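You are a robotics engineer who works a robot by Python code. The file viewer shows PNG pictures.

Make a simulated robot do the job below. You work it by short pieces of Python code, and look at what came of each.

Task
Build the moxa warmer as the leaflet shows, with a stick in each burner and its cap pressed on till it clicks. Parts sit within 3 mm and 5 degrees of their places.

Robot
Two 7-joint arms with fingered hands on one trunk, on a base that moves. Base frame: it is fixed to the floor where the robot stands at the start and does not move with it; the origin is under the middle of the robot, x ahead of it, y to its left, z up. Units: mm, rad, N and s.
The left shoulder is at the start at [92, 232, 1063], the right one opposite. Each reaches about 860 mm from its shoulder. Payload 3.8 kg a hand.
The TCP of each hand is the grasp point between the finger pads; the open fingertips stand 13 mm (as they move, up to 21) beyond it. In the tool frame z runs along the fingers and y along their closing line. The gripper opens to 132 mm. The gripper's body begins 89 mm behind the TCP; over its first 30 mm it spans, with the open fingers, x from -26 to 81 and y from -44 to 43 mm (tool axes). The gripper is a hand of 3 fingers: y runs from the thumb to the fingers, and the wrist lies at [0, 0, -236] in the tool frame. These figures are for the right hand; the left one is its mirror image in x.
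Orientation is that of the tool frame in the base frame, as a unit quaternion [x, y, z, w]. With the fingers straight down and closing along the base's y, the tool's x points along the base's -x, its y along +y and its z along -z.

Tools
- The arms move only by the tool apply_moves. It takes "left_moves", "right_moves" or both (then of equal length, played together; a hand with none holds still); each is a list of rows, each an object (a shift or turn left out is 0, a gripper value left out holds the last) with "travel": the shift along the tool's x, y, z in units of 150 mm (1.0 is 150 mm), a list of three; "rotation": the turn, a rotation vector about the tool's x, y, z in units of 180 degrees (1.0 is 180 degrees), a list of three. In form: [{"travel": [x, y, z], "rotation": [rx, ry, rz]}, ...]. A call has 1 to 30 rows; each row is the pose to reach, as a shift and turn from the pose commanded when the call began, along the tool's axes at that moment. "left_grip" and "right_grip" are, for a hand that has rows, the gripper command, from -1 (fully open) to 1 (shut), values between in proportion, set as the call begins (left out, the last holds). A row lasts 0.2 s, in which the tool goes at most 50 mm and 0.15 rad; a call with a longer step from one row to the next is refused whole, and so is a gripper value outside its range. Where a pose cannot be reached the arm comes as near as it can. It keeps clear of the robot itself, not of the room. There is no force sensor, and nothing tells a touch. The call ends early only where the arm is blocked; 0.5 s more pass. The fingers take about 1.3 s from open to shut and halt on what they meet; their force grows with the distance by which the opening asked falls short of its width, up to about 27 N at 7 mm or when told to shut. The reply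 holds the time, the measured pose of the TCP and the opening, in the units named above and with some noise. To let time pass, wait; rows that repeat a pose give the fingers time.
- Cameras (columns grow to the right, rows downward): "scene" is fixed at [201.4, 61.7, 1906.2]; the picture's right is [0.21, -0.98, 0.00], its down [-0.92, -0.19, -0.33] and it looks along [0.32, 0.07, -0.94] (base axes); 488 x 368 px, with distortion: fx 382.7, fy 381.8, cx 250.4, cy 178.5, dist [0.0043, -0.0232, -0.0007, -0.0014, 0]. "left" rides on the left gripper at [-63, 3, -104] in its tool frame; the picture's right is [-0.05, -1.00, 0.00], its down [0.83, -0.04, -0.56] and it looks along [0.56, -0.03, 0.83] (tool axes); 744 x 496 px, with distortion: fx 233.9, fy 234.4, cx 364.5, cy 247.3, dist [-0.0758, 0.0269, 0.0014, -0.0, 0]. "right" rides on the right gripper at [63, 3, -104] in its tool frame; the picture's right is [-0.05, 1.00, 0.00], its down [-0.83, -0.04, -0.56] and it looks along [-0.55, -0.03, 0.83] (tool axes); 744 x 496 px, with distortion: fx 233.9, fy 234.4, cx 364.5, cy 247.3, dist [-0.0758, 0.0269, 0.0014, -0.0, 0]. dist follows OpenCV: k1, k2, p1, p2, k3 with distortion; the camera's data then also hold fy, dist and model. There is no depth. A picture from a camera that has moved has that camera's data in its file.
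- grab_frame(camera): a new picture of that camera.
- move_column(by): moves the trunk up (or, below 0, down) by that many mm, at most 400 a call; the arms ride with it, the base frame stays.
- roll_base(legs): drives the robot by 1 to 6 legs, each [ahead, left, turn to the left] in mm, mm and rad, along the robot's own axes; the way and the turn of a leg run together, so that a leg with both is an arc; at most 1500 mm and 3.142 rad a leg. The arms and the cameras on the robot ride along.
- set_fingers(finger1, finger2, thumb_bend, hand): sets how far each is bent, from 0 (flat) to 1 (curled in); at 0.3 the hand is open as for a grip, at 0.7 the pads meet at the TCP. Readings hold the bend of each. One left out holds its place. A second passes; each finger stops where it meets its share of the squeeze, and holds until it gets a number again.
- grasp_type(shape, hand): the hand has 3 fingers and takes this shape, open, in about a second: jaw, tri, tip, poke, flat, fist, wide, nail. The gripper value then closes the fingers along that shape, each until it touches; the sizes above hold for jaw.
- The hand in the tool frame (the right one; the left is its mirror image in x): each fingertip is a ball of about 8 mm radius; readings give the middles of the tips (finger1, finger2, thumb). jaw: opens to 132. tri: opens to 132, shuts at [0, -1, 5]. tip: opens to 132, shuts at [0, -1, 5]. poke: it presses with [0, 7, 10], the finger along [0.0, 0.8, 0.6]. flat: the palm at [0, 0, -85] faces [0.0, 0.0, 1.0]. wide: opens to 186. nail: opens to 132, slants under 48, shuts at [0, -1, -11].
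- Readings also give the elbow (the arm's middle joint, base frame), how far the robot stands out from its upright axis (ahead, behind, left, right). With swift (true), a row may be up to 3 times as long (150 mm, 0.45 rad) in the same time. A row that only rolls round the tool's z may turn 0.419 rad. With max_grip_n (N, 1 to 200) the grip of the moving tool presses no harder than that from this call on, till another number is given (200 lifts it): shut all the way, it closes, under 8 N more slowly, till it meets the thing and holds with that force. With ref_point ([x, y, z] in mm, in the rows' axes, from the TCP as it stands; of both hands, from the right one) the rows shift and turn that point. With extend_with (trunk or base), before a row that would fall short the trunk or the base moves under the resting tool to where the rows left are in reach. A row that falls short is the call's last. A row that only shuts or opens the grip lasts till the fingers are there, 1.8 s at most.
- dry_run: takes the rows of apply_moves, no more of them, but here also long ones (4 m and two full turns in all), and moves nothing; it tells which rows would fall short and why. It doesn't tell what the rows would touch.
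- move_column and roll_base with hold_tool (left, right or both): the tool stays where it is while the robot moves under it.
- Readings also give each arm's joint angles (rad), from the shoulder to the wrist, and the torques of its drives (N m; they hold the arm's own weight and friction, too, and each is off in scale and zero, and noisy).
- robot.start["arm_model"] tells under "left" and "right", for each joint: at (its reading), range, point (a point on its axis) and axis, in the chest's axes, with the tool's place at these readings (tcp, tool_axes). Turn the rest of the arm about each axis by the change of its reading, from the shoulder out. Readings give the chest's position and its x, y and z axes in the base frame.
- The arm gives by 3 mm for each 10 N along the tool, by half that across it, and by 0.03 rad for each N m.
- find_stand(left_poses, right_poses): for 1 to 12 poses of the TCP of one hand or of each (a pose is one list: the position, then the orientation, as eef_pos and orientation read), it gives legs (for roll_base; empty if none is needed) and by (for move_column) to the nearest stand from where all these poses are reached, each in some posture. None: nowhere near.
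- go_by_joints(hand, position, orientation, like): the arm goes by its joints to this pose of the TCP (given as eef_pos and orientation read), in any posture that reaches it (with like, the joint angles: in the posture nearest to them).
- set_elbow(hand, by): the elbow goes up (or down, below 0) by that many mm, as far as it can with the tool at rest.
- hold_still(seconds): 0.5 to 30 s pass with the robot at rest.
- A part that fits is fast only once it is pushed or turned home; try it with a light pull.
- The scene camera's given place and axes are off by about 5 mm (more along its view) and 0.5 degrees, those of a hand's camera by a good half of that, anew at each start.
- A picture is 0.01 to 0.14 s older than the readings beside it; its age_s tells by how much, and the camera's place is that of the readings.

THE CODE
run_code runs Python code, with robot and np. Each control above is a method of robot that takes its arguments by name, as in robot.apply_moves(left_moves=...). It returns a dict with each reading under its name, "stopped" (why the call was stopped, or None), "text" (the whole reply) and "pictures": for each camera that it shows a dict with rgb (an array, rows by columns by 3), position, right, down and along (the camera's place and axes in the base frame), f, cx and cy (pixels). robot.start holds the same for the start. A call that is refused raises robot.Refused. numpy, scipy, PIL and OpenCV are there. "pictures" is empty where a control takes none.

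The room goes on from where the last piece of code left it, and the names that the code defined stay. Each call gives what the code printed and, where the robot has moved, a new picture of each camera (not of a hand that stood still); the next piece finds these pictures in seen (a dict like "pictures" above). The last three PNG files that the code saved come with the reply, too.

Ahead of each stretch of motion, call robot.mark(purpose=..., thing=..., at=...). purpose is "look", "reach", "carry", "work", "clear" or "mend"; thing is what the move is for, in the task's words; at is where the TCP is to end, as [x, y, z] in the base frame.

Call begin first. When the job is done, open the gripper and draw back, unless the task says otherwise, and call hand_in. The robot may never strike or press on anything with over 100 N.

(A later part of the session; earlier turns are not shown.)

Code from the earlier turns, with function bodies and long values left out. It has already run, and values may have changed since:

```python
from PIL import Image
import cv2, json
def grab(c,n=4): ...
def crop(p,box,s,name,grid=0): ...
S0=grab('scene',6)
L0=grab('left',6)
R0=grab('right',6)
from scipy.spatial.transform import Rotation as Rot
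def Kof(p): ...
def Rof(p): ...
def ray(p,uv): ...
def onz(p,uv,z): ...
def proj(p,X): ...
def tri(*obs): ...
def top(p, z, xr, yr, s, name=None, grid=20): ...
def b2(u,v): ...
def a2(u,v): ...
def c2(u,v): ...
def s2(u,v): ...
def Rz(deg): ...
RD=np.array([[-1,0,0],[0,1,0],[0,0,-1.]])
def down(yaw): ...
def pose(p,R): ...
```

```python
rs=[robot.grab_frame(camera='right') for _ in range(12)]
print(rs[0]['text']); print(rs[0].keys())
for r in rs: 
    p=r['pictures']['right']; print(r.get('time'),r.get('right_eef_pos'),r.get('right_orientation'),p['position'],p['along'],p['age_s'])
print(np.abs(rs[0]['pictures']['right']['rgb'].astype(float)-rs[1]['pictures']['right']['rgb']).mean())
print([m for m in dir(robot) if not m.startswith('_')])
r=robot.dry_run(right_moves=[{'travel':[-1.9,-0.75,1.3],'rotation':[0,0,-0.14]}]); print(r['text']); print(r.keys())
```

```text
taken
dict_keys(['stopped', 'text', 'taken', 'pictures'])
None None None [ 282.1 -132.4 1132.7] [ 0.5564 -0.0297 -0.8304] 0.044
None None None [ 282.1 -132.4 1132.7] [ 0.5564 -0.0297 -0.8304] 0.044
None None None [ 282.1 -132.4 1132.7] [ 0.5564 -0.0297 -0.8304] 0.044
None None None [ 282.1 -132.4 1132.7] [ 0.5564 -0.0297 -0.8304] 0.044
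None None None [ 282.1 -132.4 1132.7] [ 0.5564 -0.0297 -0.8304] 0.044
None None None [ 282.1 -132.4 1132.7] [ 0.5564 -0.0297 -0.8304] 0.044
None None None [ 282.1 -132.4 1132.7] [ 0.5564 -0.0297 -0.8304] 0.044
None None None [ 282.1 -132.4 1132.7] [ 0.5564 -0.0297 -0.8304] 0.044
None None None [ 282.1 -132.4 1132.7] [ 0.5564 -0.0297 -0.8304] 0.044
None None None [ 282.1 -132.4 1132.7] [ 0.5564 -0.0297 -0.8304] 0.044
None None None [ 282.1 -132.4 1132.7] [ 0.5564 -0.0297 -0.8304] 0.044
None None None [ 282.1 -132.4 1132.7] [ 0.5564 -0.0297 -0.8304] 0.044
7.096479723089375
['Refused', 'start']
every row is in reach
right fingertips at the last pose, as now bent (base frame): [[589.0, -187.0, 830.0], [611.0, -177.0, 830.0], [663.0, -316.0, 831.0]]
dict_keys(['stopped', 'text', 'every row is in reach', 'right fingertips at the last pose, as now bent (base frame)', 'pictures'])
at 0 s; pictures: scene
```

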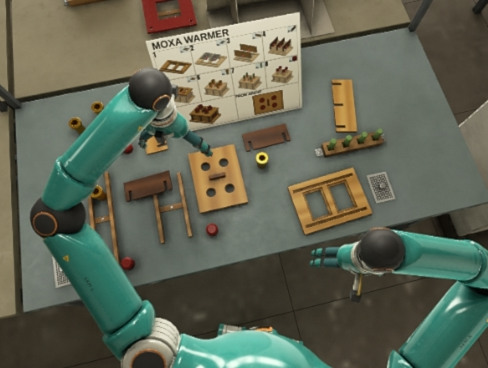

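```python
from scipy.optimize import least_squares
AM=robot.start['arm_model']
def rod(a,t):
    a=np.array(a,float);a/=np.linalg.norm(a);K=np.array([[0,-a[2],a[1]],[a[2],0,-a[0]],[-a[1],a[0],0]])
    return np.eye(3)+np.sin(t)*K+(1-np.cos(t))*K@K
def fk(h,q):
    m=AM[h];R=np.eye(3);t=np.zeros(3);pts=[];axs=[]
    for i in range(7):
        p=np.array(m['point'][i]);pts.append(R@p+t);axs.append(R@np.array(m['axis'][i]))
        Ri=rod(m['axis'][i],q[i]-m['at'][i]);t=R@(p-Ri@p)+t;R=R@Ri
    return R@np.array(m['tcp'])+t,R@np.array(m['tool_axes']).T,np.array(pts),np.array(axs)
CH0=(np.array([46.0,0,1048.5]),np.array(robot.start['chest axes']).T)
def chest(stand,dz=0):
    x,y,hd=stand;R=Rz(hd);return R@CH0[0]+[x,y,dz],R@CH0[1]
def ik(h,p,R,ch,q0=None,it=80):
    m=AM[h];lo,hi=np.array(m['range']).T
    pc=ch[1].T@(np.array(p,float)-ch[0]);Rc=ch[1].T@R
    q=np.array(m['at'] if q0 is None else q0,float).clip(lo+.02,hi-.02)
    for k in range(it):
        P,Q,pts,axs=fk(h,q)
        e=np.r_[(pc-P)/300,Rot.from_matrix(Rc@Q.T).as_rotvec()]
        J=np.r_[np.cross(axs,P-pts).T/300,axs.T]
        s=(q-(lo+hi)/2)/((hi-lo)/2)
        W=1/(1+30*np.abs(s)**12)
        Jp=(W[:,None]*J.T)@np.linalg.inv((J*W)@J.T+1e-4*np.eye(6))
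        dq=Jp@e+(np.eye(7)-Jp@J)@(-0.15*s**7)*(k<it-15)
        dq*=min(1,.3/(np.abs(dq).max()+1e-9));q=(q+dq).clip(lo,hi)
    P,Q,pts,axs=fk(h,q)
    err=np.linalg.norm(pc-P)+300*np.linalg.norm(Rot.from_matrix(Rc@Q.T).as_rotvec())
    return q,err,np.minimum(q-lo,hi-q).min(),ch[1]@pts[3]+ch[0]
np.set_printoptions(precision=2,suppress=True,linewidth=200)
for h in('left','right'):
    P,Q,pts,axs=fk(h,AM[h]['at']);print(h,CH0[1]@P+CH0[0],CH0[1]@Q,(pts@CH0[1].T+CH0[0]))
def uv2xy(u,v): return (Rz(25)@[u,v,0])[:2]
# range of hand yaw (relative to table heading) that is reachable
def yawrange(h,p,st,dz=0):
    ch=chest(st,dz);out={}
    for sg in(1,-1):
        q=None
        for y in range(0,181,30):
            q,e,mg,el=ik(h,p,down(st[2]+sg*y),ch,q,40); out[sg*y]=(e<2,mg)
    return ' '.join(f"{y}:{out[y][1]:.2f}" if out[y][0] else f"{y}:--" for y in sorted(out))
for (u,v) in [(50,-100),(120,-100)]:
    st=(*uv2xy(u,v),25);print('stand',u,v,st)
    for h in('left','right'):
        for z in(820,940):
            print(h,z,yawrange(h,(557,-108,z),st))
```

```text
left [ 520.73  294.1  1098.98] [[-1. -0.  0.]
 [-0.  1. -0.]
 [-0. -0. -1.]] [[  63.48  173.9  1038.78]
 [  91.69  232.2  1062.57]
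 [ 148.22  301.1  1100.25]
 [ 298.29  440.8  1198.96]
 [ 378.92  410.4  1249.1 ]
 [ 520.48  294.3  1335.39]
 [ 520.53  294.3  1280.33]]
right [ 345.36 -136.1  1028.63] [[-1. -0.  0.]
 [ 0.  1. -0.]
 [-0. -0. -1.]] [[  63.48 -173.9  1038.78]
 [  93.16 -234.   1055.12]
 [ 170.73 -289.7  1070.35]
 [ 362.84 -399.3  1124.29]
 [ 374.59 -316.8  1178.97]
 [ 344.96 -136.   1265.  ]
 [ 345.02 -136.   1209.94]]
stand 50 -100 (np.float64(87.57721552590245), np.float64(-69.49986561663003), 25)
left 820 -180:-- -150:0.34 -120:0.42 -90:0.42 -60:0.42 -30:0.42 0:0.42 30:0.42 60:0.42 90:0.42 120:0.42 150:0.41 180:0.21
left 940 -180:-- -150:0.29 -120:0.42 -90:0.43 -60:0.43 -30:0.43 0:0.42 30:0.43 60:0.43 90:0.43 120:0.44 150:0.39 180:0.14
right 820 -180:0.24 -150:0.24 -120:0.24 -90:0.24 -60:0.25 -30:0.25 0:0.25 30:0.25 60:0.25 90:0.24 120:0.24 150:0.03 180:--
right 940 -180:0.32 -150:0.32 -120:0.32 -90:0.32 -60:0.32 -30:0.32 0:0.32 30:0.32 60:0.32 90:0.32 120:0.32 150:0.04 180:--
stand 120 -100 (np.float64(151.01876061846795), np.float64(-39.91658729478107), 25)
left 820 -180:0.06 -150:0.43 -120:0.43 -90:0.43 -60:0.43 -30:0.43 0:0.42 30:0.43 60:0.43 90:0.43 120:0.44 150:0.29 180:0.06
left 940 -180:0.03 -150:0.40 -120:0.44 -90:0.44 -60:0.44 -30:0.44 0:0.44 30:0.44 60:0.44 90:0.44 120:0.44 150:0.28 180:0.02
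right 820 -180:0.01 -150:0.01 -120:0.01 -90:0.01 -60:0.01 -30:0.01 0:0.01 30:0.01 60:0.01 90:0.01 120:0.01 150:0.01 180:--
right 940 -180:0.08 -150:0.09 -120:0.09 -90:0.09 -60:0.09 -30:0.09 0:0.09 30:0.09 60:0.09 90:0.09 120:0.09 150:0.11 180:--
at 0 s; pictures: none, as the robot has not moved
```

```python
def W(u,v,z): return np.r_[uv2xy(u,v),z]
JOBS=[('left',(404,463,825),0),('left',(459,-294,830),0),('left',(780,147,816),2),('left',(626,182,830),90),('left',(746,352,816),90),('left',(705,-204,816),90),
('left',(405,-313,865),-90),('left',(896,288,860),0),('left',(852,347,860),0),('left',(487,-375,990),0),('left',(431,-375,990),0),('left',(410,263,820),0),('left',(450,19,820),0),
('right',(465,-493,825),0),('right',(459,-372,830),0),('right',(720,-473,816),-14),('right',(513,-333,865),90),('right',(459,-255,865),0),('right',(459,-255,930),0),('right',(459,-411,865),0),('right',(652,-547,880),0),('right',(431,-291,1000),0),('right',(431,-375,950),0)]
import time
t0=time.time()
def evals(u,v,hd,dz=0):
    ch=chest((*uv2xy(u,v),25+hd),dz);out=[]
    for h,p,y in JOBS:
        sh=ch[1]@np.array(AM[h]['point'][1])+ch[0]
        out.append(np.linalg.norm(W(*p)+[0,0,236]-sh))
    return np.array(out)
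res=[]
for u in range(100,260,10):
  for v in range(-120,121,10):
    for hd in range(-40,11,5):
        d=evals(u,v,hd);res.append((min(610-d.max(),(d.min()-230)),u,v,hd,d.min().round(),d.max().round()))
res.sort(reverse=True)
for r in res[:15]:print(r)
def check(u,v,hd):
    ch=chest((*uv2xy(u,v),25+hd))
    for h,p,y in JOBS:
        q,e,mg,el=ik(h,W(*p),down(25+y),ch,None,60);print(h,p,y,'err %.1f mg %.2f'%(e,mg),q,el.round())
check(*res[0][1:4])
```

```text
(np.float64(-34.465218201368884), 110, -70, -20, np.float64(199.0), np.float64(644.0))
(np.float64(-35.626925356724115), 130, -90, -15, np.float64(194.0), np.float64(643.0))
(np.float64(-36.139355980804396), 130, -80, -15, np.float64(194.0), np.float64(641.0))
(np.float64(-36.29541529080848), 150, -100, -10, np.float64(194.0), np.float64(641.0))
(np.float64(-36.63269145266702), 160, -100, -5, np.float64(197.0), np.float64(647.0))
(np.float64(-36.854727469523425), 170, -110, -5, np.float64(193.0), np.float64(640.0))
(np.float64(-37.19294005607583), 110, -80, -20, np.float64(195.0), np.float64(647.0))
(np.float64(-37.6524143752963), 120, -70, -15, np.float64(194.0), np.float64(648.0))
(np.float64(-37.70670937685168), 140, -90, -10, np.float64(198.0), np.float64(648.0))
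(np.float64(-38.55152664963774), 110, -60, -20, np.float64(191.0), np.float64(642.0))
(np.float64(-38.56110106904646), 120, -70, -20, np.float64(191.0), np.float64(635.0))
(np.float64(-39.07559838465855), 150, -90, -10, np.float64(191.0), np.float64(638.0))
(np.float64(-39.12122337593331), 140, -80, -10, np.float64(191.0), np.float64(645.0))
(np.float64(-39.15117174791669), 100, -50, -20, np.float64(192.0), np.float64(649.0))
(np.float64(-39.25136951770946), 160, -110, -5, np.float64(202.0), np.float64(649.0))
left (404, 463, 825) 0 err 75.7 mg 0.00 [ 0.5   2.57 -1.67  2.11  0.15  0.54 -2.87] [ 197.  440. 1282.]
left (459, -294, 830) 0 err 0.0 mg 0.61 [ 2.24  0.49 -1.49  1.72 -1.41  1.4   0.47] [ 521.  222. 1113.]
left (780, 147, 816) 2 err 0.0 mg 0.55 [ 1.72  1.51 -1.25  1.45 -1.44  1.46 -0.84] [ 351.  511. 1082.]
left (626, 182, 830) 90 err 0.0 mg 0.40 [ 1.5   1.97 -1.13  2.12 -1.36  1.3   0.91] [ 221.  536. 1141.]
left (746, 352, 816) 90 err 0.0 mg 0.68 [ 1.49  1.85 -1.29  1.34 -1.24  1.33  0.2 ] [ 251.  539. 1115.]
left (705, -204, 816) 90 err 0.0 mg 0.57 [ 2.09  0.76 -1.51  1.27 -1.41  1.44  1.3 ] [ 510.  318. 1087.]
left (405, -313, 865) -90 err 0.0 mg 0.58 [ 2.33  0.39 -1.44  1.72 -1.33  1.42 -0.99] [ 513.  184. 1138.]
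left (896, 288, 860) 0 err 23.4 mg 0.00 [ 1.95  1.07 -1.28  0.03 -1.57  1.64 -1.82] [ 463.  414. 1077.]
left (852, 347, 860) 0 err 0.0 mg 0.36 [ 1.89  1.35 -1.54  0.4  -1.27  1.58 -1.75] [ 399.  479. 1084.]
left (487, -375, 990) 0 err 0.0 mg 0.39 [ 2.56  0.31 -1.47  1.1  -1.09  1.62  0.12] [ 482.  140. 1199.]
left (431, -375, 990) 0 err 0.0 mg 0.39 [ 2.57  0.28 -1.39  1.23 -1.11  1.61  0.29] [ 479.  132. 1200.]
left (410, 263, 820) 0 err 68.0 mg 0.00 [ 1.47  2.57 -1.57  2.51 -1.44  0.91 -0.94] [  64.  466. 1217.]
left (450, 19, 820) 0 err 75.0 mg 0.00 [ 1.18  1.15 -0.46  2.51 -1.54  1.95  0.43] [367. 485. 945.]
right (465, -493, 825) 0 err 0.0 mg 0.52 [ 1.78  1.48 -1.24  1.99  1.66 -1.47 -0.98] [ 450. -488. 1088.]
right (459, -372, 830) 0 err 0.0 mg 0.35 [ 2.    1.26 -1.39  2.16  1.67 -1.44 -0.58] [ 501. -431. 1103.]
right (720, -473, 816) -14 err 0.0 mg 0.30 [ 2.03  0.5  -1.23  0.34  1.5  -1.58 -1.4 ] [ 564. -204. 1052.]
right (513, -333, 865) 90 err 0.0 mg 0.54 [ 2.15  1.08 -1.45  1.95  1.77 -1.46 -2.17] [ 530. -373. 1127.]
right (459, -255, 865) 0 err 0.0 mg 0.37 [ 2.22  0.96 -1.44  2.14  1.78 -1.43 -0.28] [ 542. -333. 1138.]
right (459, -255, 930) 0 err 0.0 mg 0.43 [ 2.36  1.   -1.41  2.09  1.95 -1.49 -0.33] [ 527. -336. 1179.]
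right (459, -411, 865) 0 err 0.0 mg 0.40 [ 2.07  1.38 -1.41  2.12  1.76 -1.47 -0.73] [ 477. -454. 1125.]
right (652, -547, 880) 0 err 0.0 mg 0.47 [ 2.16  0.95 -1.6   0.91  1.85 -1.54 -1.51] [ 546. -336. 1117.]
right (431, -291, 1000) 0 err 0.0 mg 0.40 [ 2.48  1.16 -1.36  2.1   2.12 -1.6  -0.42] [ 493. -379. 1211.]
right (431, -375, 950) 0 err 0.0 mg 0.34 [ 2.37  1.39 -1.46  2.17  1.99 -1.55 -0.64] [ 463. -444. 1180.]
at 0 s; pictures: none, as the robot has not moved
```

```python
from scipy.spatial.transform import Slerp
CMD={'left':[np.array([521.2,294.4,1099.4]),RD.copy()],'right':[np.array([345.8,-136.2,1029.0]),RD.copy()]}
LAST=robot.start;LOG=[]
def meas(h,r=None):
    r=r or LAST;return np.array(r[h+'_eef_pos'],float),Rot.from_quat(r[h+'_orientation']).as_matrix()
def dense(p0,R0,wps,blend):
    P=[np.array(p0,float)]+[np.array(w[0],float) for w in wps];Rs=[R0]
    for w in wps: Rs.append(Rs[-1] if len(w)<2 or w[1] is None else w[1])
    n=len(wps);sl=Slerp(np.arange(n+1),Rot.from_matrix(np.array(Rs)))
    L=[np.linalg.norm(P[i+1]-P[i])+1e-6 for i in range(n)]
    ts=np.linspace(0,n,200*n+1);X=np.array([np.interp(ts,np.arange(n+1),np.array(P)[:,k]) for k in range(3)]).T
    for i in range(1,n):
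        b=blend[i-1] if np.ndim(blend) else blend
        a=min(.5,b/L[i-1]);c=min(.5,b/L[i])
        if b<=0: continue
        A=P[i]+(P[i-1]-P[i])*a;C=P[i]+(P[i+1]-P[i])*c
        m=(ts>i-a)&(ts<i+c);s=np.where(ts[m]<i,(ts[m]-i+a)/a*.5,.5+(ts[m]-i)/c*.5)[:,None]
        X[m]=(1-s)**2*A+2*s*(1-s)*P[i]+s*s*C
    return X,sl(ts)
def timing(X,Rr,v,w,v0,v1,acc=14.):
    dp=np.linalg.norm(np.diff(X,axis=0),axis=1);dr=(Rr[:-1].inv()*Rr[1:]).magnitude()
    ds=np.maximum(dp,dr*v/w)+1e-9;s=np.r_[0,np.cumsum(ds)];sm=(s[1:]+s[:-1])/2
    sp=np.minimum(v,np.minimum(np.sqrt(v0**2+2*acc*sm),np.sqrt(v1**2+2*acc*(s[-1]-sm))))
    return np.r_[0,np.cumsum(ds/sp)]
def plan(paths,v=46,w=.14,v0=10,v1=8,blend=40,acc=14.):
    D={h:dense(*CMD[h],wp,blend) for h,wp in paths.items()}
    T={h:timing(*D[h],v,w,v0,v1,acc) for h in D}
    N=max(1,int(np.ceil(max(t[-1] for t in T.values()))));out={}
    for h in D:
        X,Rr=D[h];idx=np.interp(np.arange(1,N+1)/N*T[h][-1],T[h],np.arange(len(X)))
        sl=Slerp(np.arange(len(X)),Rr)
        out[h]=list(zip(np.array([np.interp(idx,np.arange(len(X)),X[:,k]) for k in range(3)]).T,sl(idx).as_matrix()))
    return out
def torows(h,poses):
    p0,R0=CMD[h]
    return [{'travel':[float(x) for x in R0.T@(p-p0)/150],'rotation':[float(x) for x in Rot.from_matrix(R0.T@R).as_rotvec()/np.pi]} for p,R in poses]
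def rep(hs=('left','right')):
    for h in hs:
        p,R=meas(h);print(h,'pos',p,'dp',p-CMD[h][0],'drot(deg)',np.degrees(Rot.from_matrix(R@CMD[h][1].T).as_rotvec()),'w',LAST[h+'_grip_width'],'q',LAST[h+'_joint angles'])
def send(pl,grip={},quiet=False,**kw):
    global LAST
    N=len(next(iter(pl.values())));k=int(np.ceil(N/30));n=int(np.ceil(N/k))
    for i in range(0,N,n):
        a={h+'_moves':torows(h,pl[h][i:i+n]) for h in pl}
        if i==0:a.update({h+'_grip':float(g) for h,g in grip.items()})
        r=robot.apply_moves(**a,**kw);LAST=r
        for h in pl: CMD[h]=[np.array(x) for x in pl[h][i:i+n][-1]]
        LOG.append((r,{h:[x.copy() for x in CMD[h]] for h in CMD}))
        if r['stopped']: print('STOPPED',r['stopped']);print(r['text']);rep(pl);raise RuntimeError('stopped')
    if not quiet:rep(pl)
    return r
def dry(pl):
    N=len(next(iter(pl.values())));ix=np.unique(np.linspace(0,N-1,min(N,30)).round().astype(int))
    r=robot.dry_run(**{h+'_moves':torows(h,[pl[h][i] for i in ix]) for h in pl});print(N,'rows:',r['text']);return r
def mv(grip={},max_grip_n=None,quiet=False,**kw):
    paths={h:kw.pop(h) for h in('left','right') if h in kw}
    return send(plan(paths,**kw),grip,quiet,**({'max_grip_n':max_grip_n} if max_grip_n else {}))
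def gv(width): return float(np.clip(1-2*width/132,-1,1))
def mark(p,t,at): robot.mark(purpose=p,thing=t,at=[float(x) for x in at])
pl=plan({'right':[((540,-130,960),down(27))],'left':[((260,540,1000),down(25))]});dry(pl)
```

```text
11 rows: every row is in reach
left fingertips at the last pose, as now bent (base frame): [[239.0, 611.0, 995.0], [218.0, 601.0, 995.0], [292.0, 471.0, 996.0]]
right fingertips at the last pose, as now bent (base frame): [[496.0, -69.0, 955.0], [517.0, -58.0, 955.0], [574.0, -197.0, 957.0]]
at 0 s; pictures: scene
```

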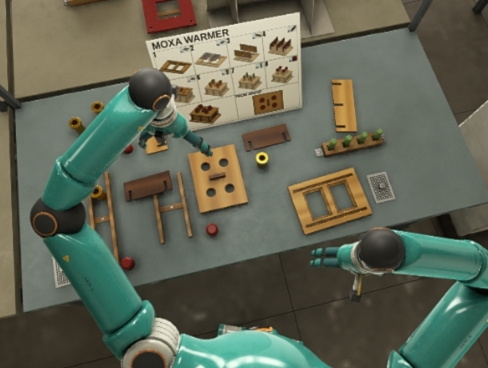

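```python
mark('reach','meshes',(520,-190,935))
mv(right=[((520,-190,935),down(22))],left=[((300,490,985),down(18))])
print(LAST['text'])
def snap(c,n=8):
    d=grab(c,n)
    if c!='scene':
        d['tcp']=meas(c);d['cmd']=[x.copy() for x in CMD[c]];d['tips']=LAST[c+'_fingertips'];d['h']=c;d['q']=LAST[c+'_joint angles']
    return d
for d,c in((L0,'left'),(R0,'right')): d['tcp']=meas(c,robot.start);d['h']=c;d['tips']=robot.start[c+'_fingertips']
R1=snap('right');L1=snap('left');S1=snap('scene')
crop(R1,(0,0,744,496),2,'a.png',50);crop(L1,(0,0,744,496),2,'b.png',50);crop(S1,(0,0,488,368),3,'c.png',20)
```

```text
left pos [300.4 488.7 984.7] dp [ 0.4 -1.3 -0.3] drot(deg) [-0.19 -0.26 -0.05] w 131.9 q [2.168, 2.346, -1.326, 2.072, -1.175, 1.827, -0.995]
right pos [ 520.7 -191.   935.7] dp [ 0.7 -1.   0.7] drot(deg) [ 0.18 -0.32  0.15] w 132.2 q [1.997, 1.19, -1.091, 1.745, 1.751, -1.775, -0.915]
time: 2.5
left_eef_pos: [300.4, 488.7, 984.7]
left_orientation: [-0.156, 0.988, -0.002, 0.002]
left_grip_width: 131.9
left_shape: jaw
left_bend: [0.3, 0.3, 0.3]
left_fingertips: [[-11.4, 73.4, 4.9], [12.1, 74.5, 4.9], [0.1, -75.8, 4.2]]
left_joint angles: [2.168, 2.346, -1.326, 2.072, -1.175, 1.827, -0.995]
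left_joint torques: [1.59, -1.32, 5.49, -1.69, -0.09, -0.02, 0.09]
left_elbow: [14.7, 538.0, 1134.0]
right_eef_pos: [520.7, -191.0, 935.7]
right_orientation: [-0.192, 0.981, 0.001, 0.003]
right_grip_width: 132.2
right_shape: jaw
right_bend: [0.3, 0.3, 0.3]
right_fingertips: [[12.5, 73.9, 4.6], [-12.0, 74.2, 5.1], [-0.4, -75.1, 3.7]]
right_joint angles: [1.997, 1.19, -1.091, 1.745, 1.751, -1.775, -0.915]
right_joint torques: [12.86, 4.45, 5.82, -0.75, -0.04, 0.13, 0.11]
right_elbow: [349.2, -426.7, 1103.7]
left joints allow a turn about the tool's z of: [2.094, -4.189]
right joints allow a turn about the tool's z of: [3.84, -2.094]
trunk travel left (down, up): [-350.0, 132.0]
robot x, y, heading: [1.1, -0.8, -0.002]
stands out: [570.0, 280.0, 607.0, 496.0]
chest position: [46.8, 0.7, 1049.0]
chest axes: [[0.8737, 0.0, -0.4865], [0.0, 1.0, 0.0001], [0.4865, -0.0001, 0.8737]]
at 2 s; pictures: scene, right, left, a.png, b.png, c.png
```

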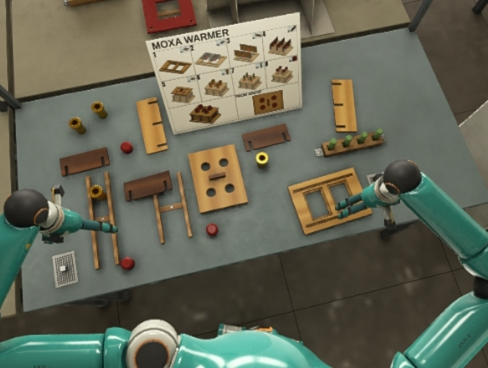

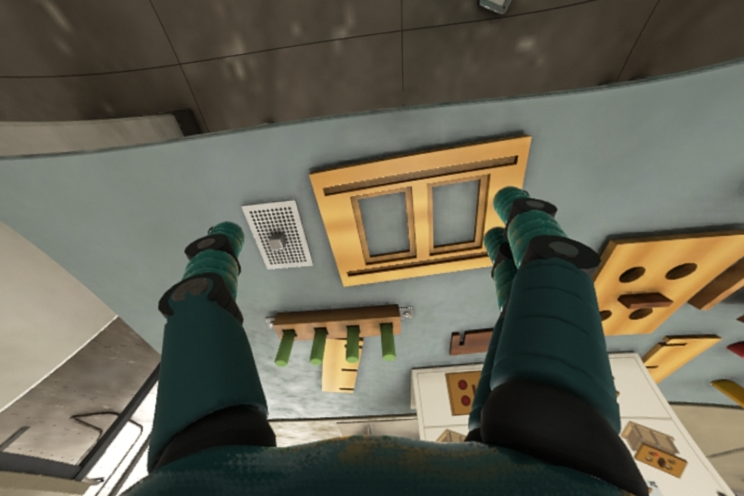

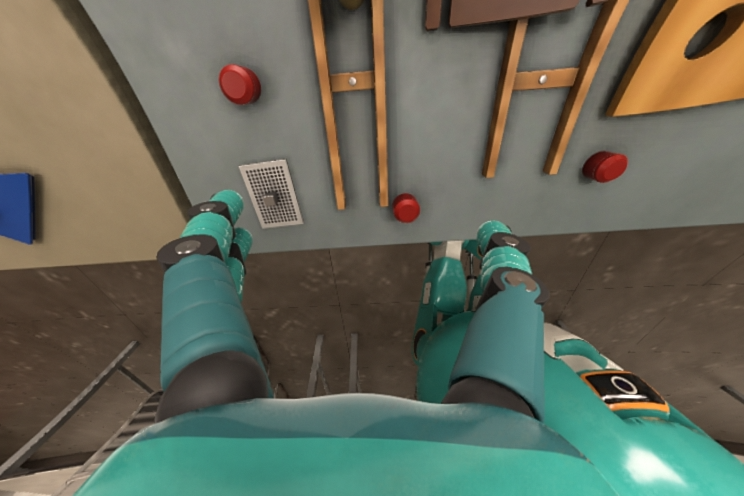

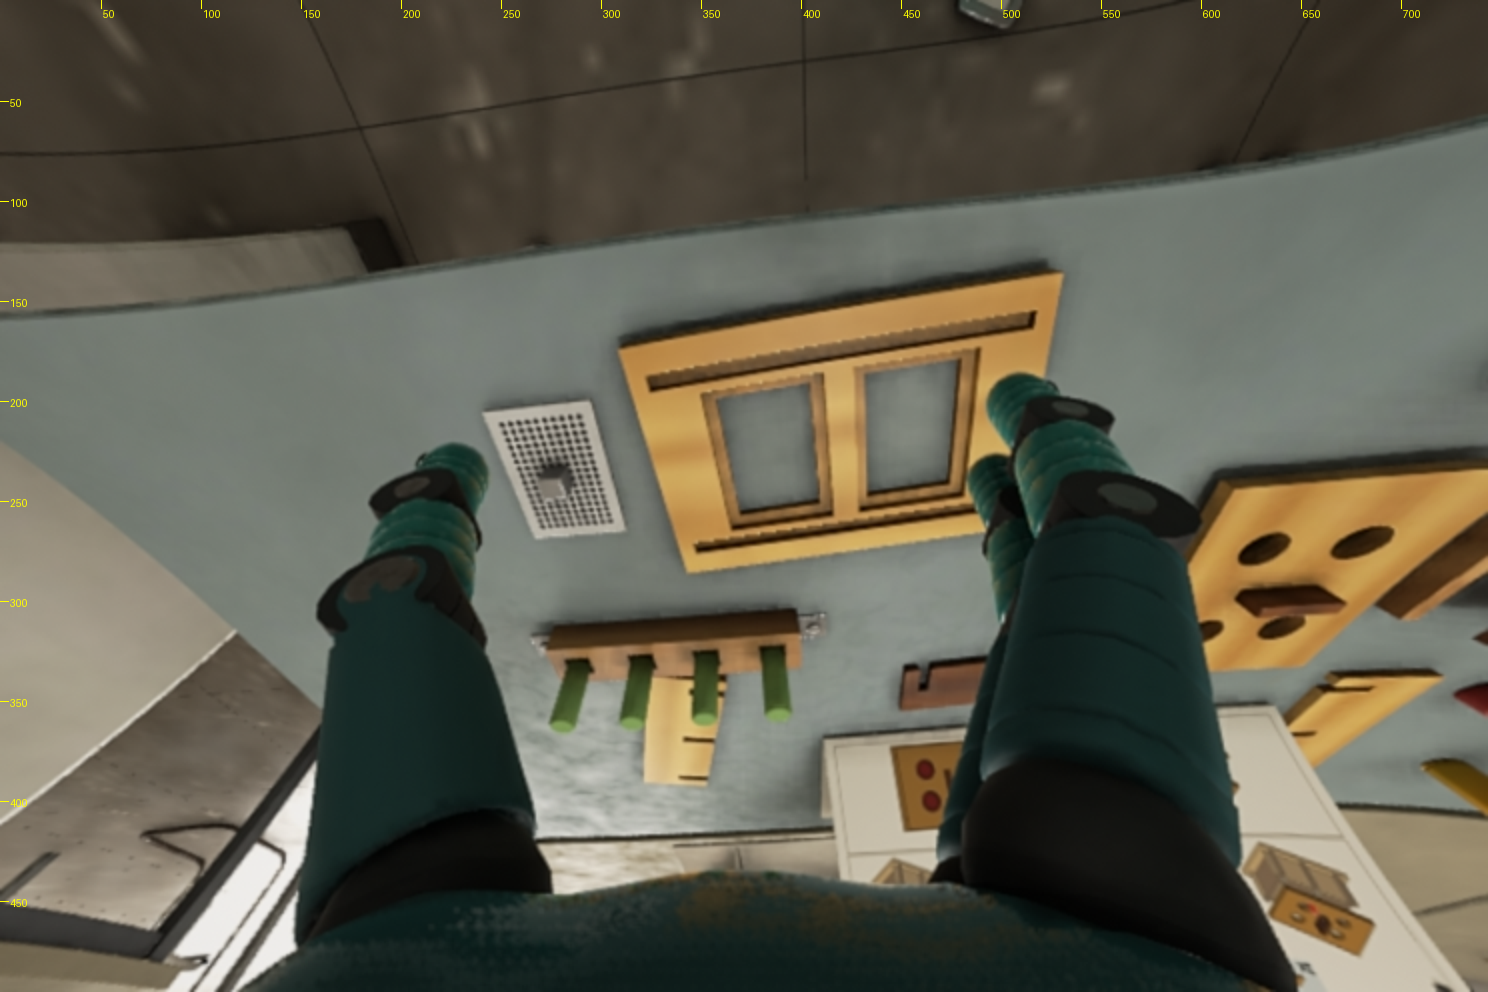

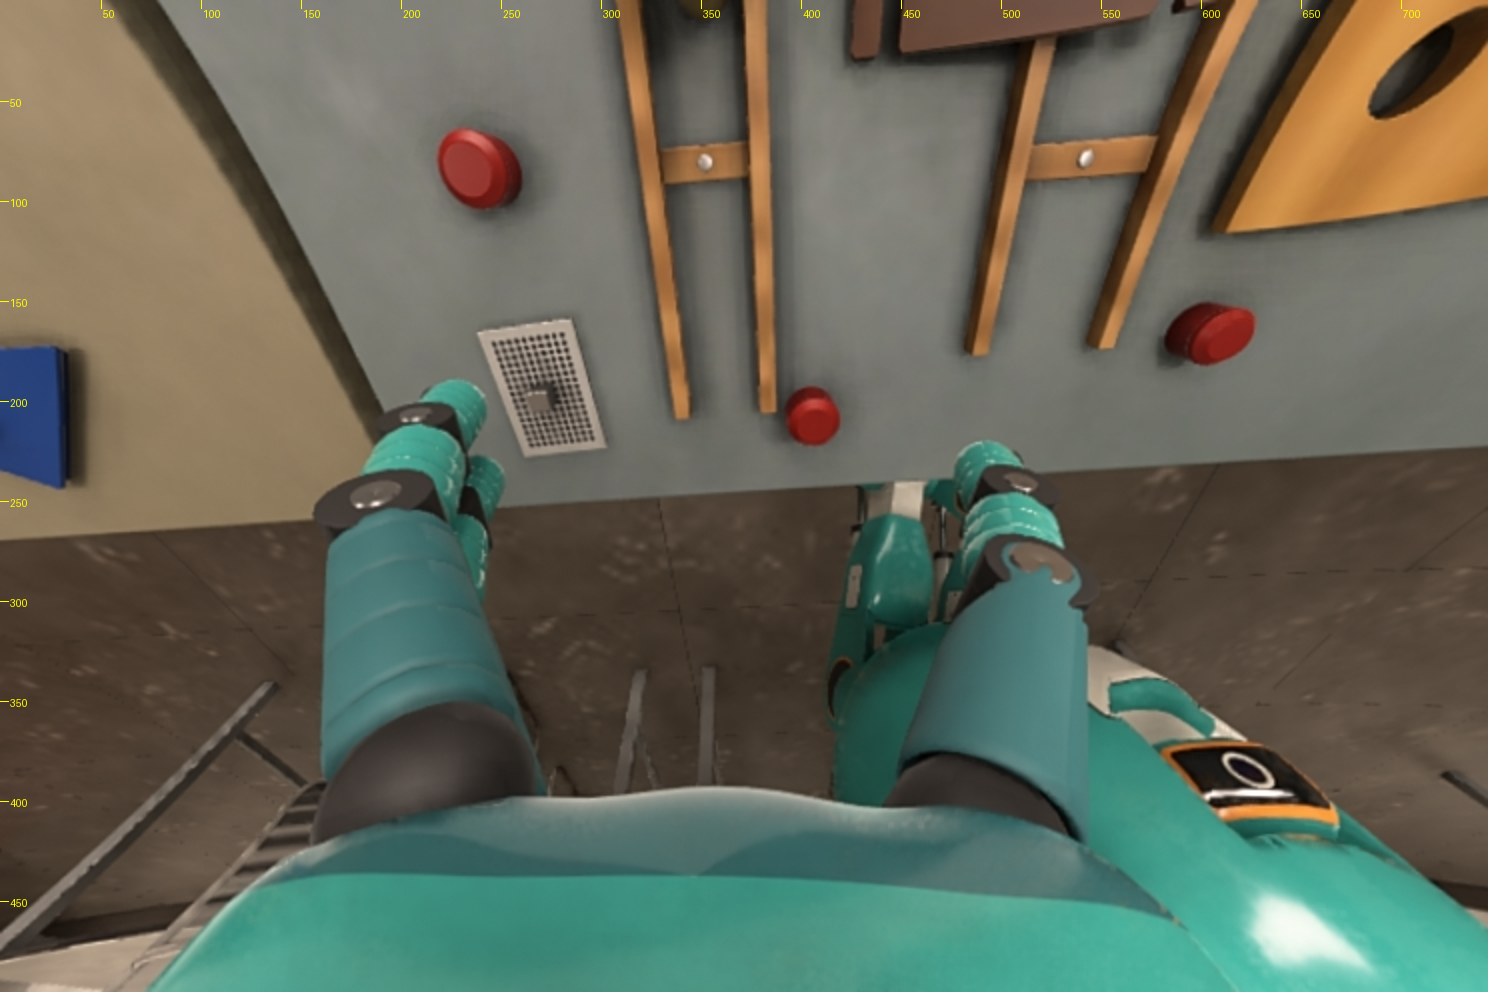

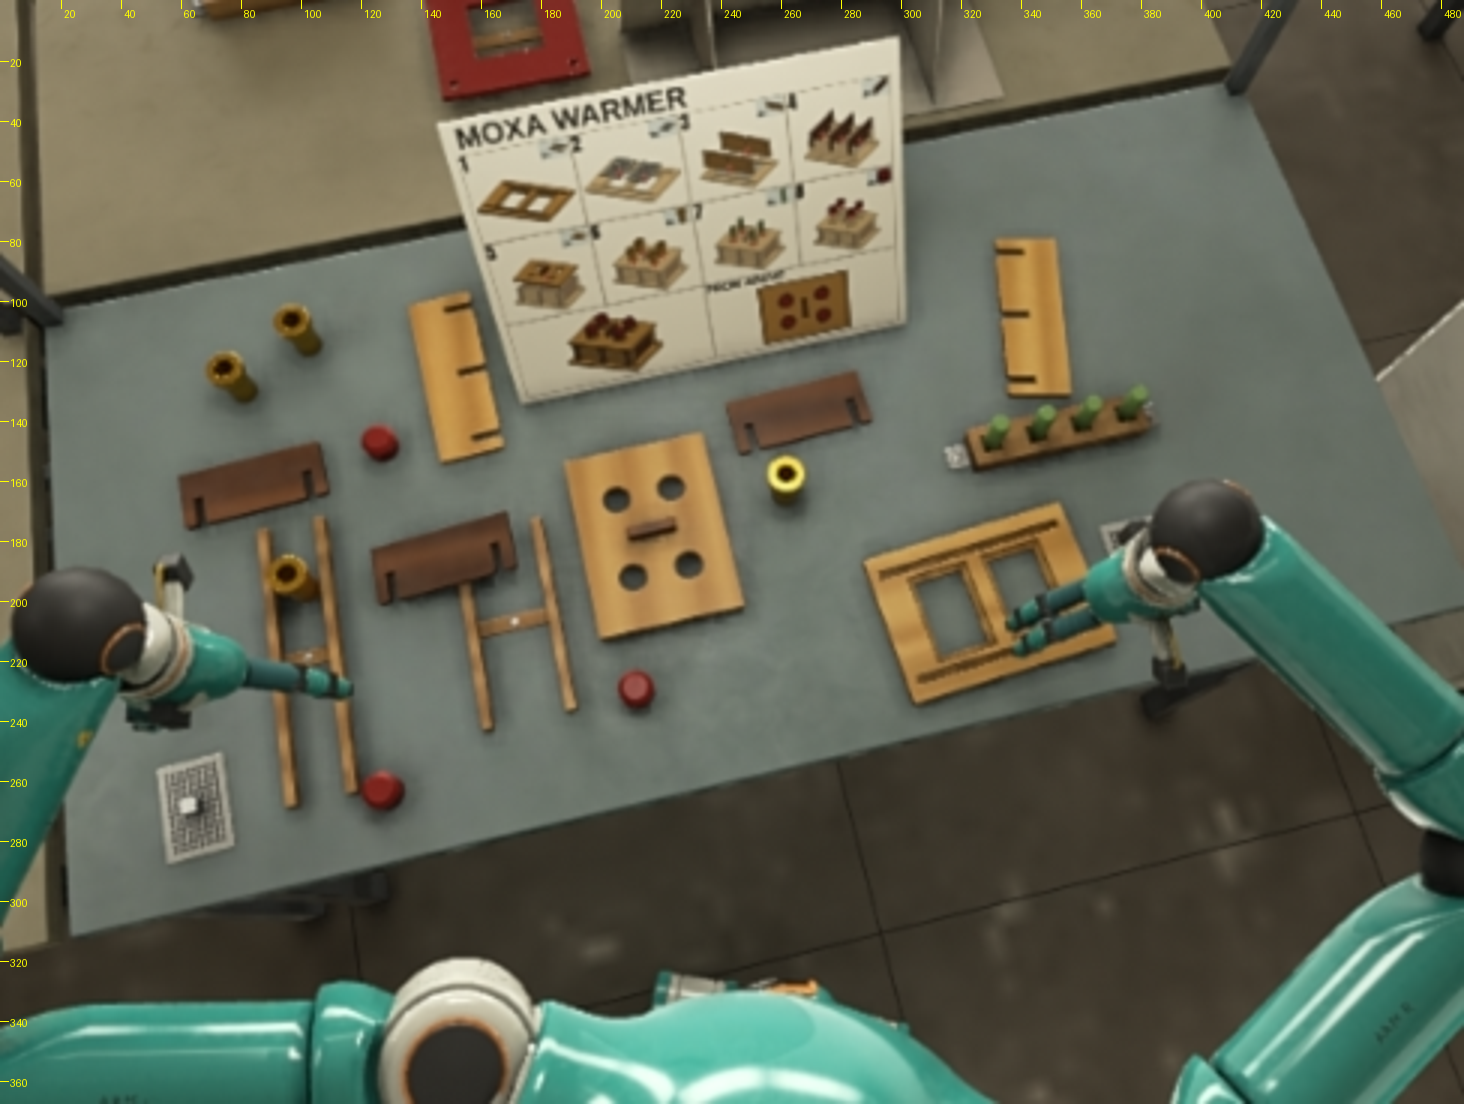

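```python
for d in(R0,R1,L0,L1):
    p,R=d['tcp'];print(d['h'],R.T@(d['position']-p),Rot.from_matrix(R.T@Rof(d)).as_rotvec()*57.3)
R1=dict(R1,**{'rgb':grab('right',24)['rgb']});L1=dict(L1,**{'rgb':grab('left',16)['rgb']})
crop(R1,(230,120,545,300),4.7,'a.png',10)
top(R1,805,(420,700),(-320,40),4,'b.png',20)
top(L1,797,(110,460),(380,700),3.5,'c.png',20)
```

```text
right [  64.09    4.71 -103.52] [-25.78 -27.44  89.97]
right [  62.37    4.68 -104.09] [-25.79 -27.27  90.  ]
left [ -61.32    3.76 -104.48] [-25.79  27.4  -89.85]
left [ -60.54    5.88 -105.63] [-25.91  27.3  -89.97]
at 2 s; pictures: a.png, b.png, c.png
```

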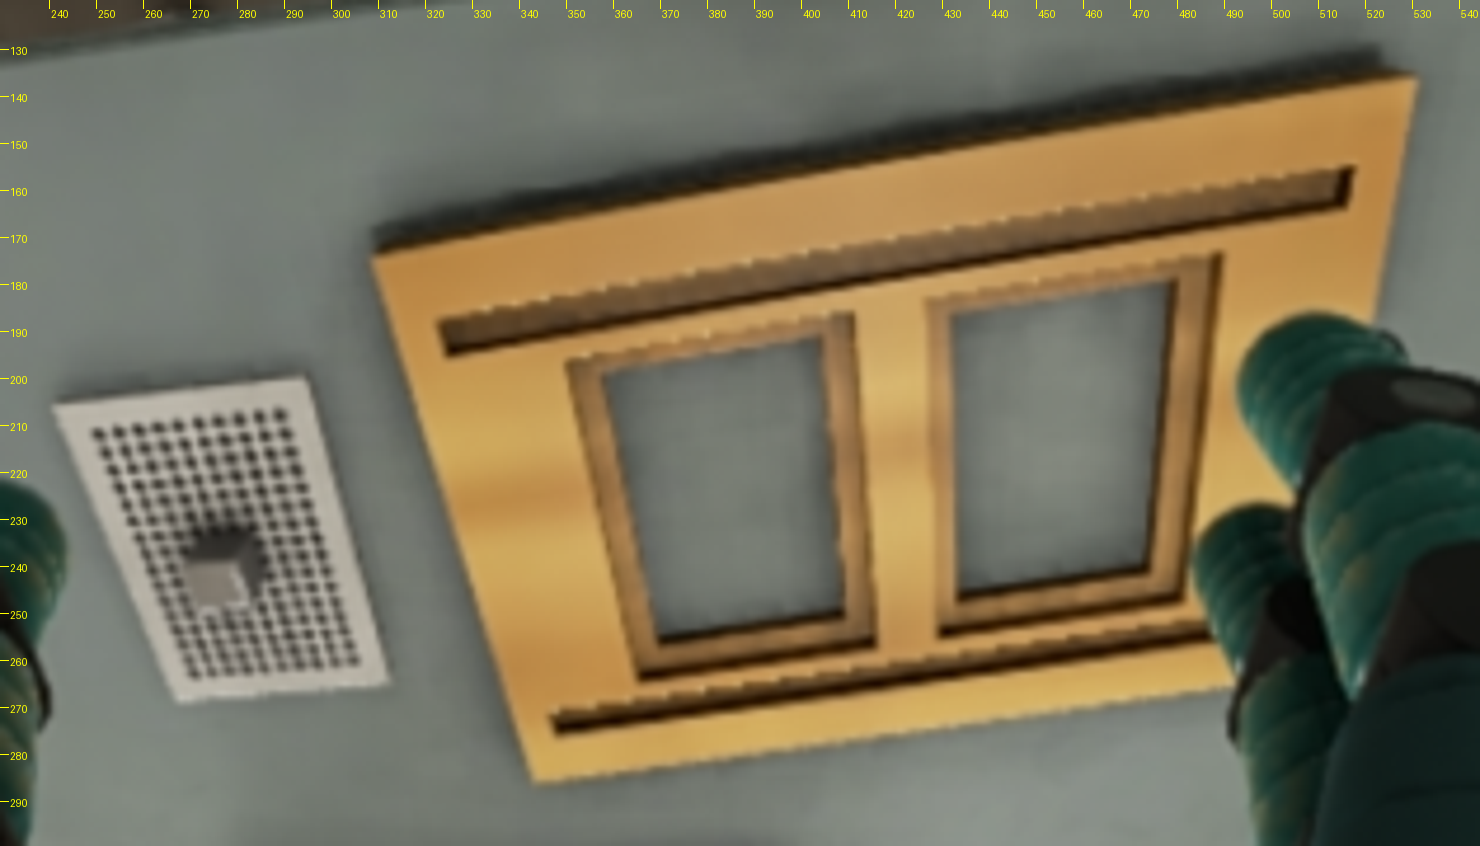

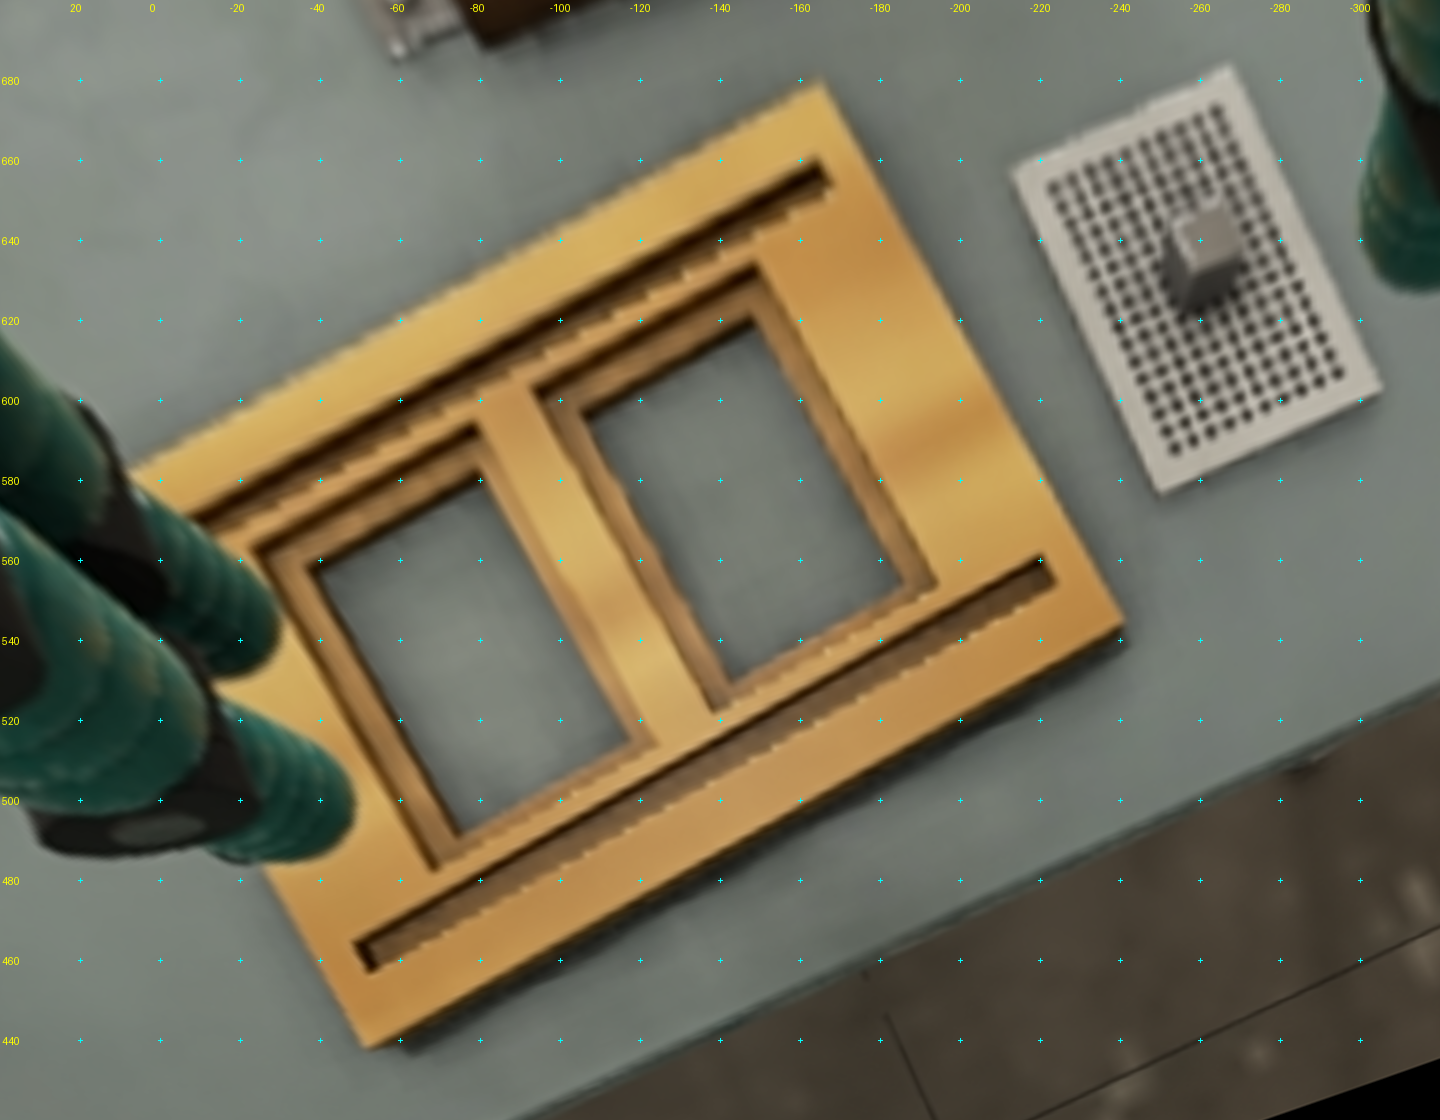

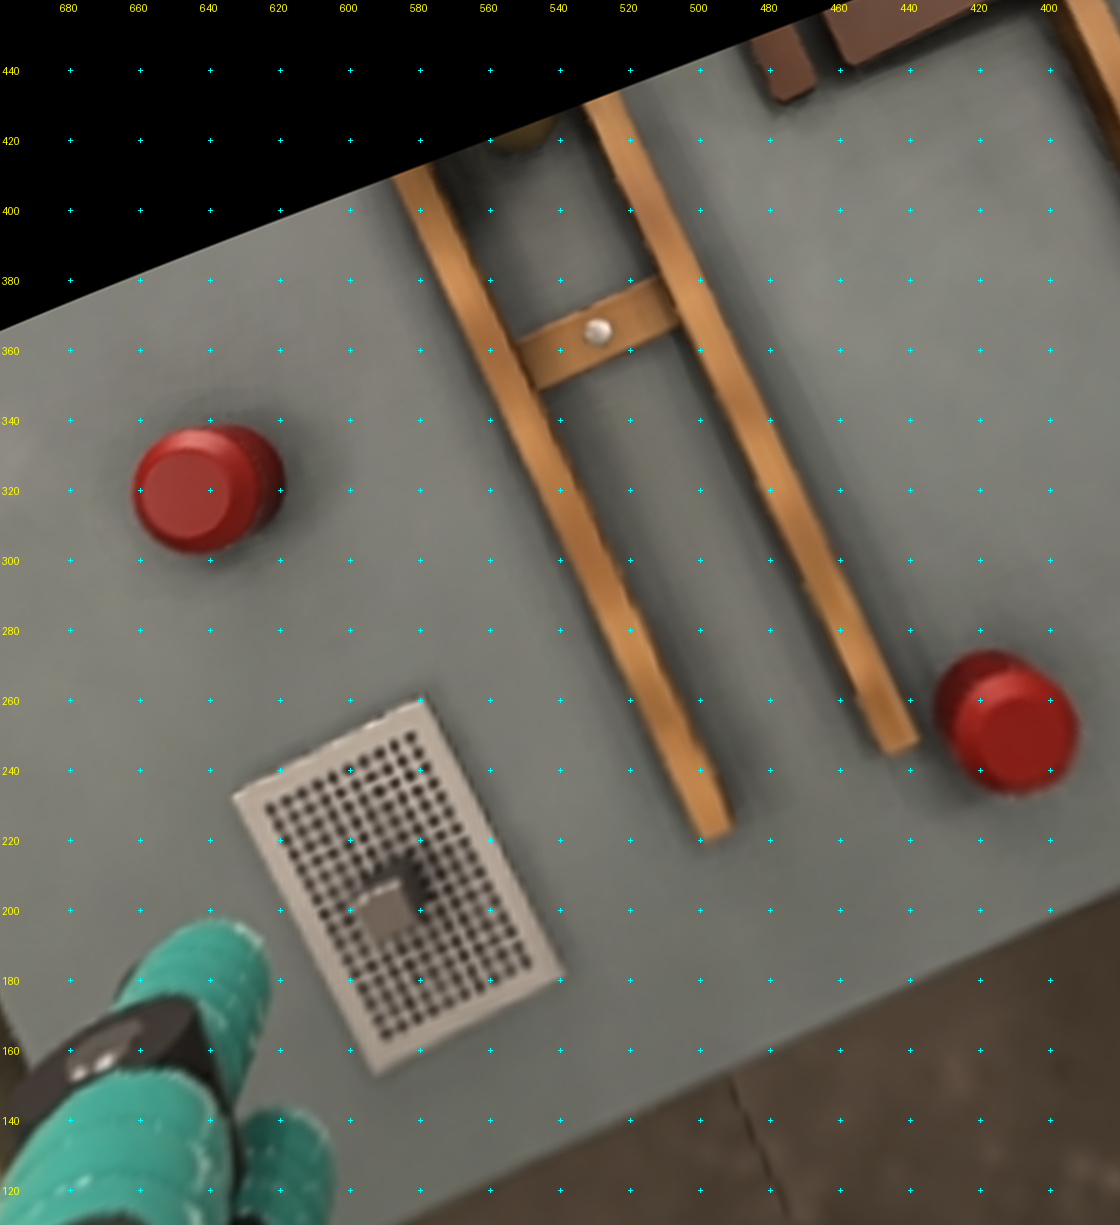

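```python
from PIL import ImageDraw
def over(p,box,s,name,lines=(),pts=(),grid=10):
    crop(p,box,s,name,grid);I=Image.open(name);d=ImageDraw.Draw(I)
    f=lambda uv:[((u-box[0]+.5)*s,(v-box[1]+.5)*s) for u,v in uv]
    for L in lines:
        L=np.array(L,float)
        if L.shape[1]==3:
            L=np.concatenate([np.linspace(a,b,8) for a,b in zip(L[:-1],L[1:])]);L=proj(p,L)
        d.line(f(L),fill=(255,0,255),width=1)
    for u,v in f(pts): d.ellipse([u-1.2,v-1.2,u+1.2,v+1.2],fill=(0,255,0))
    I.save(name)
def ballsil(p,c,r,n=40):
    d=c-p['position'];D=np.linalg.norm(d);d=d/D;a=np.cross(d,[0.3,0.2,1]);a/=np.linalg.norm(a);b=np.cross(d,a)
    t=np.linspace(0,2*np.pi,n)[:,None];return c-d*r*r/D+r*np.sqrt(1-r*r/D/D)*(np.cos(t)*a+np.sin(t)*b)
def side(names,out):
    I=[Image.open(n) for n in names];O=Image.new('RGB',(sum(i.width for i in I),max(i.height for i in I)));x=0
    for i in I:O.paste(i,(x,0));x+=i.width
    O.save(out)
def tipsil(d):
    p,R=d['tcp'];return [ballsil(d,p+R@np.array(t),8) for t in d['tips']]
import os
os.makedirs('/tmp/w',exist_ok=True)
over(R1,(170,180,270,290),7,'/tmp/w/1.png',tipsil(R1));over(R1,(465,170,575,280),7,'/tmp/w/2.png',tipsil(R1));side(['/tmp/w/1.png','/tmp/w/2.png'],'a.png')
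over(L1,(170,180,270,290),7,'/tmp/w/1.png',tipsil(L1));over(L1,(455,190,565,300),7,'/tmp/w/2.png',tipsil(L1));side(['/tmp/w/1.png','/tmp/w/2.png'],'b.png')
p,R=R0['tcp']
over(L0,(590,300,744,420),9,'c.png',[ballsil(L0,p+R@np.array(t),8) for t in R0['tips']])
```

```text
at 2 s; pictures: 2.png, b.png, c.png
```

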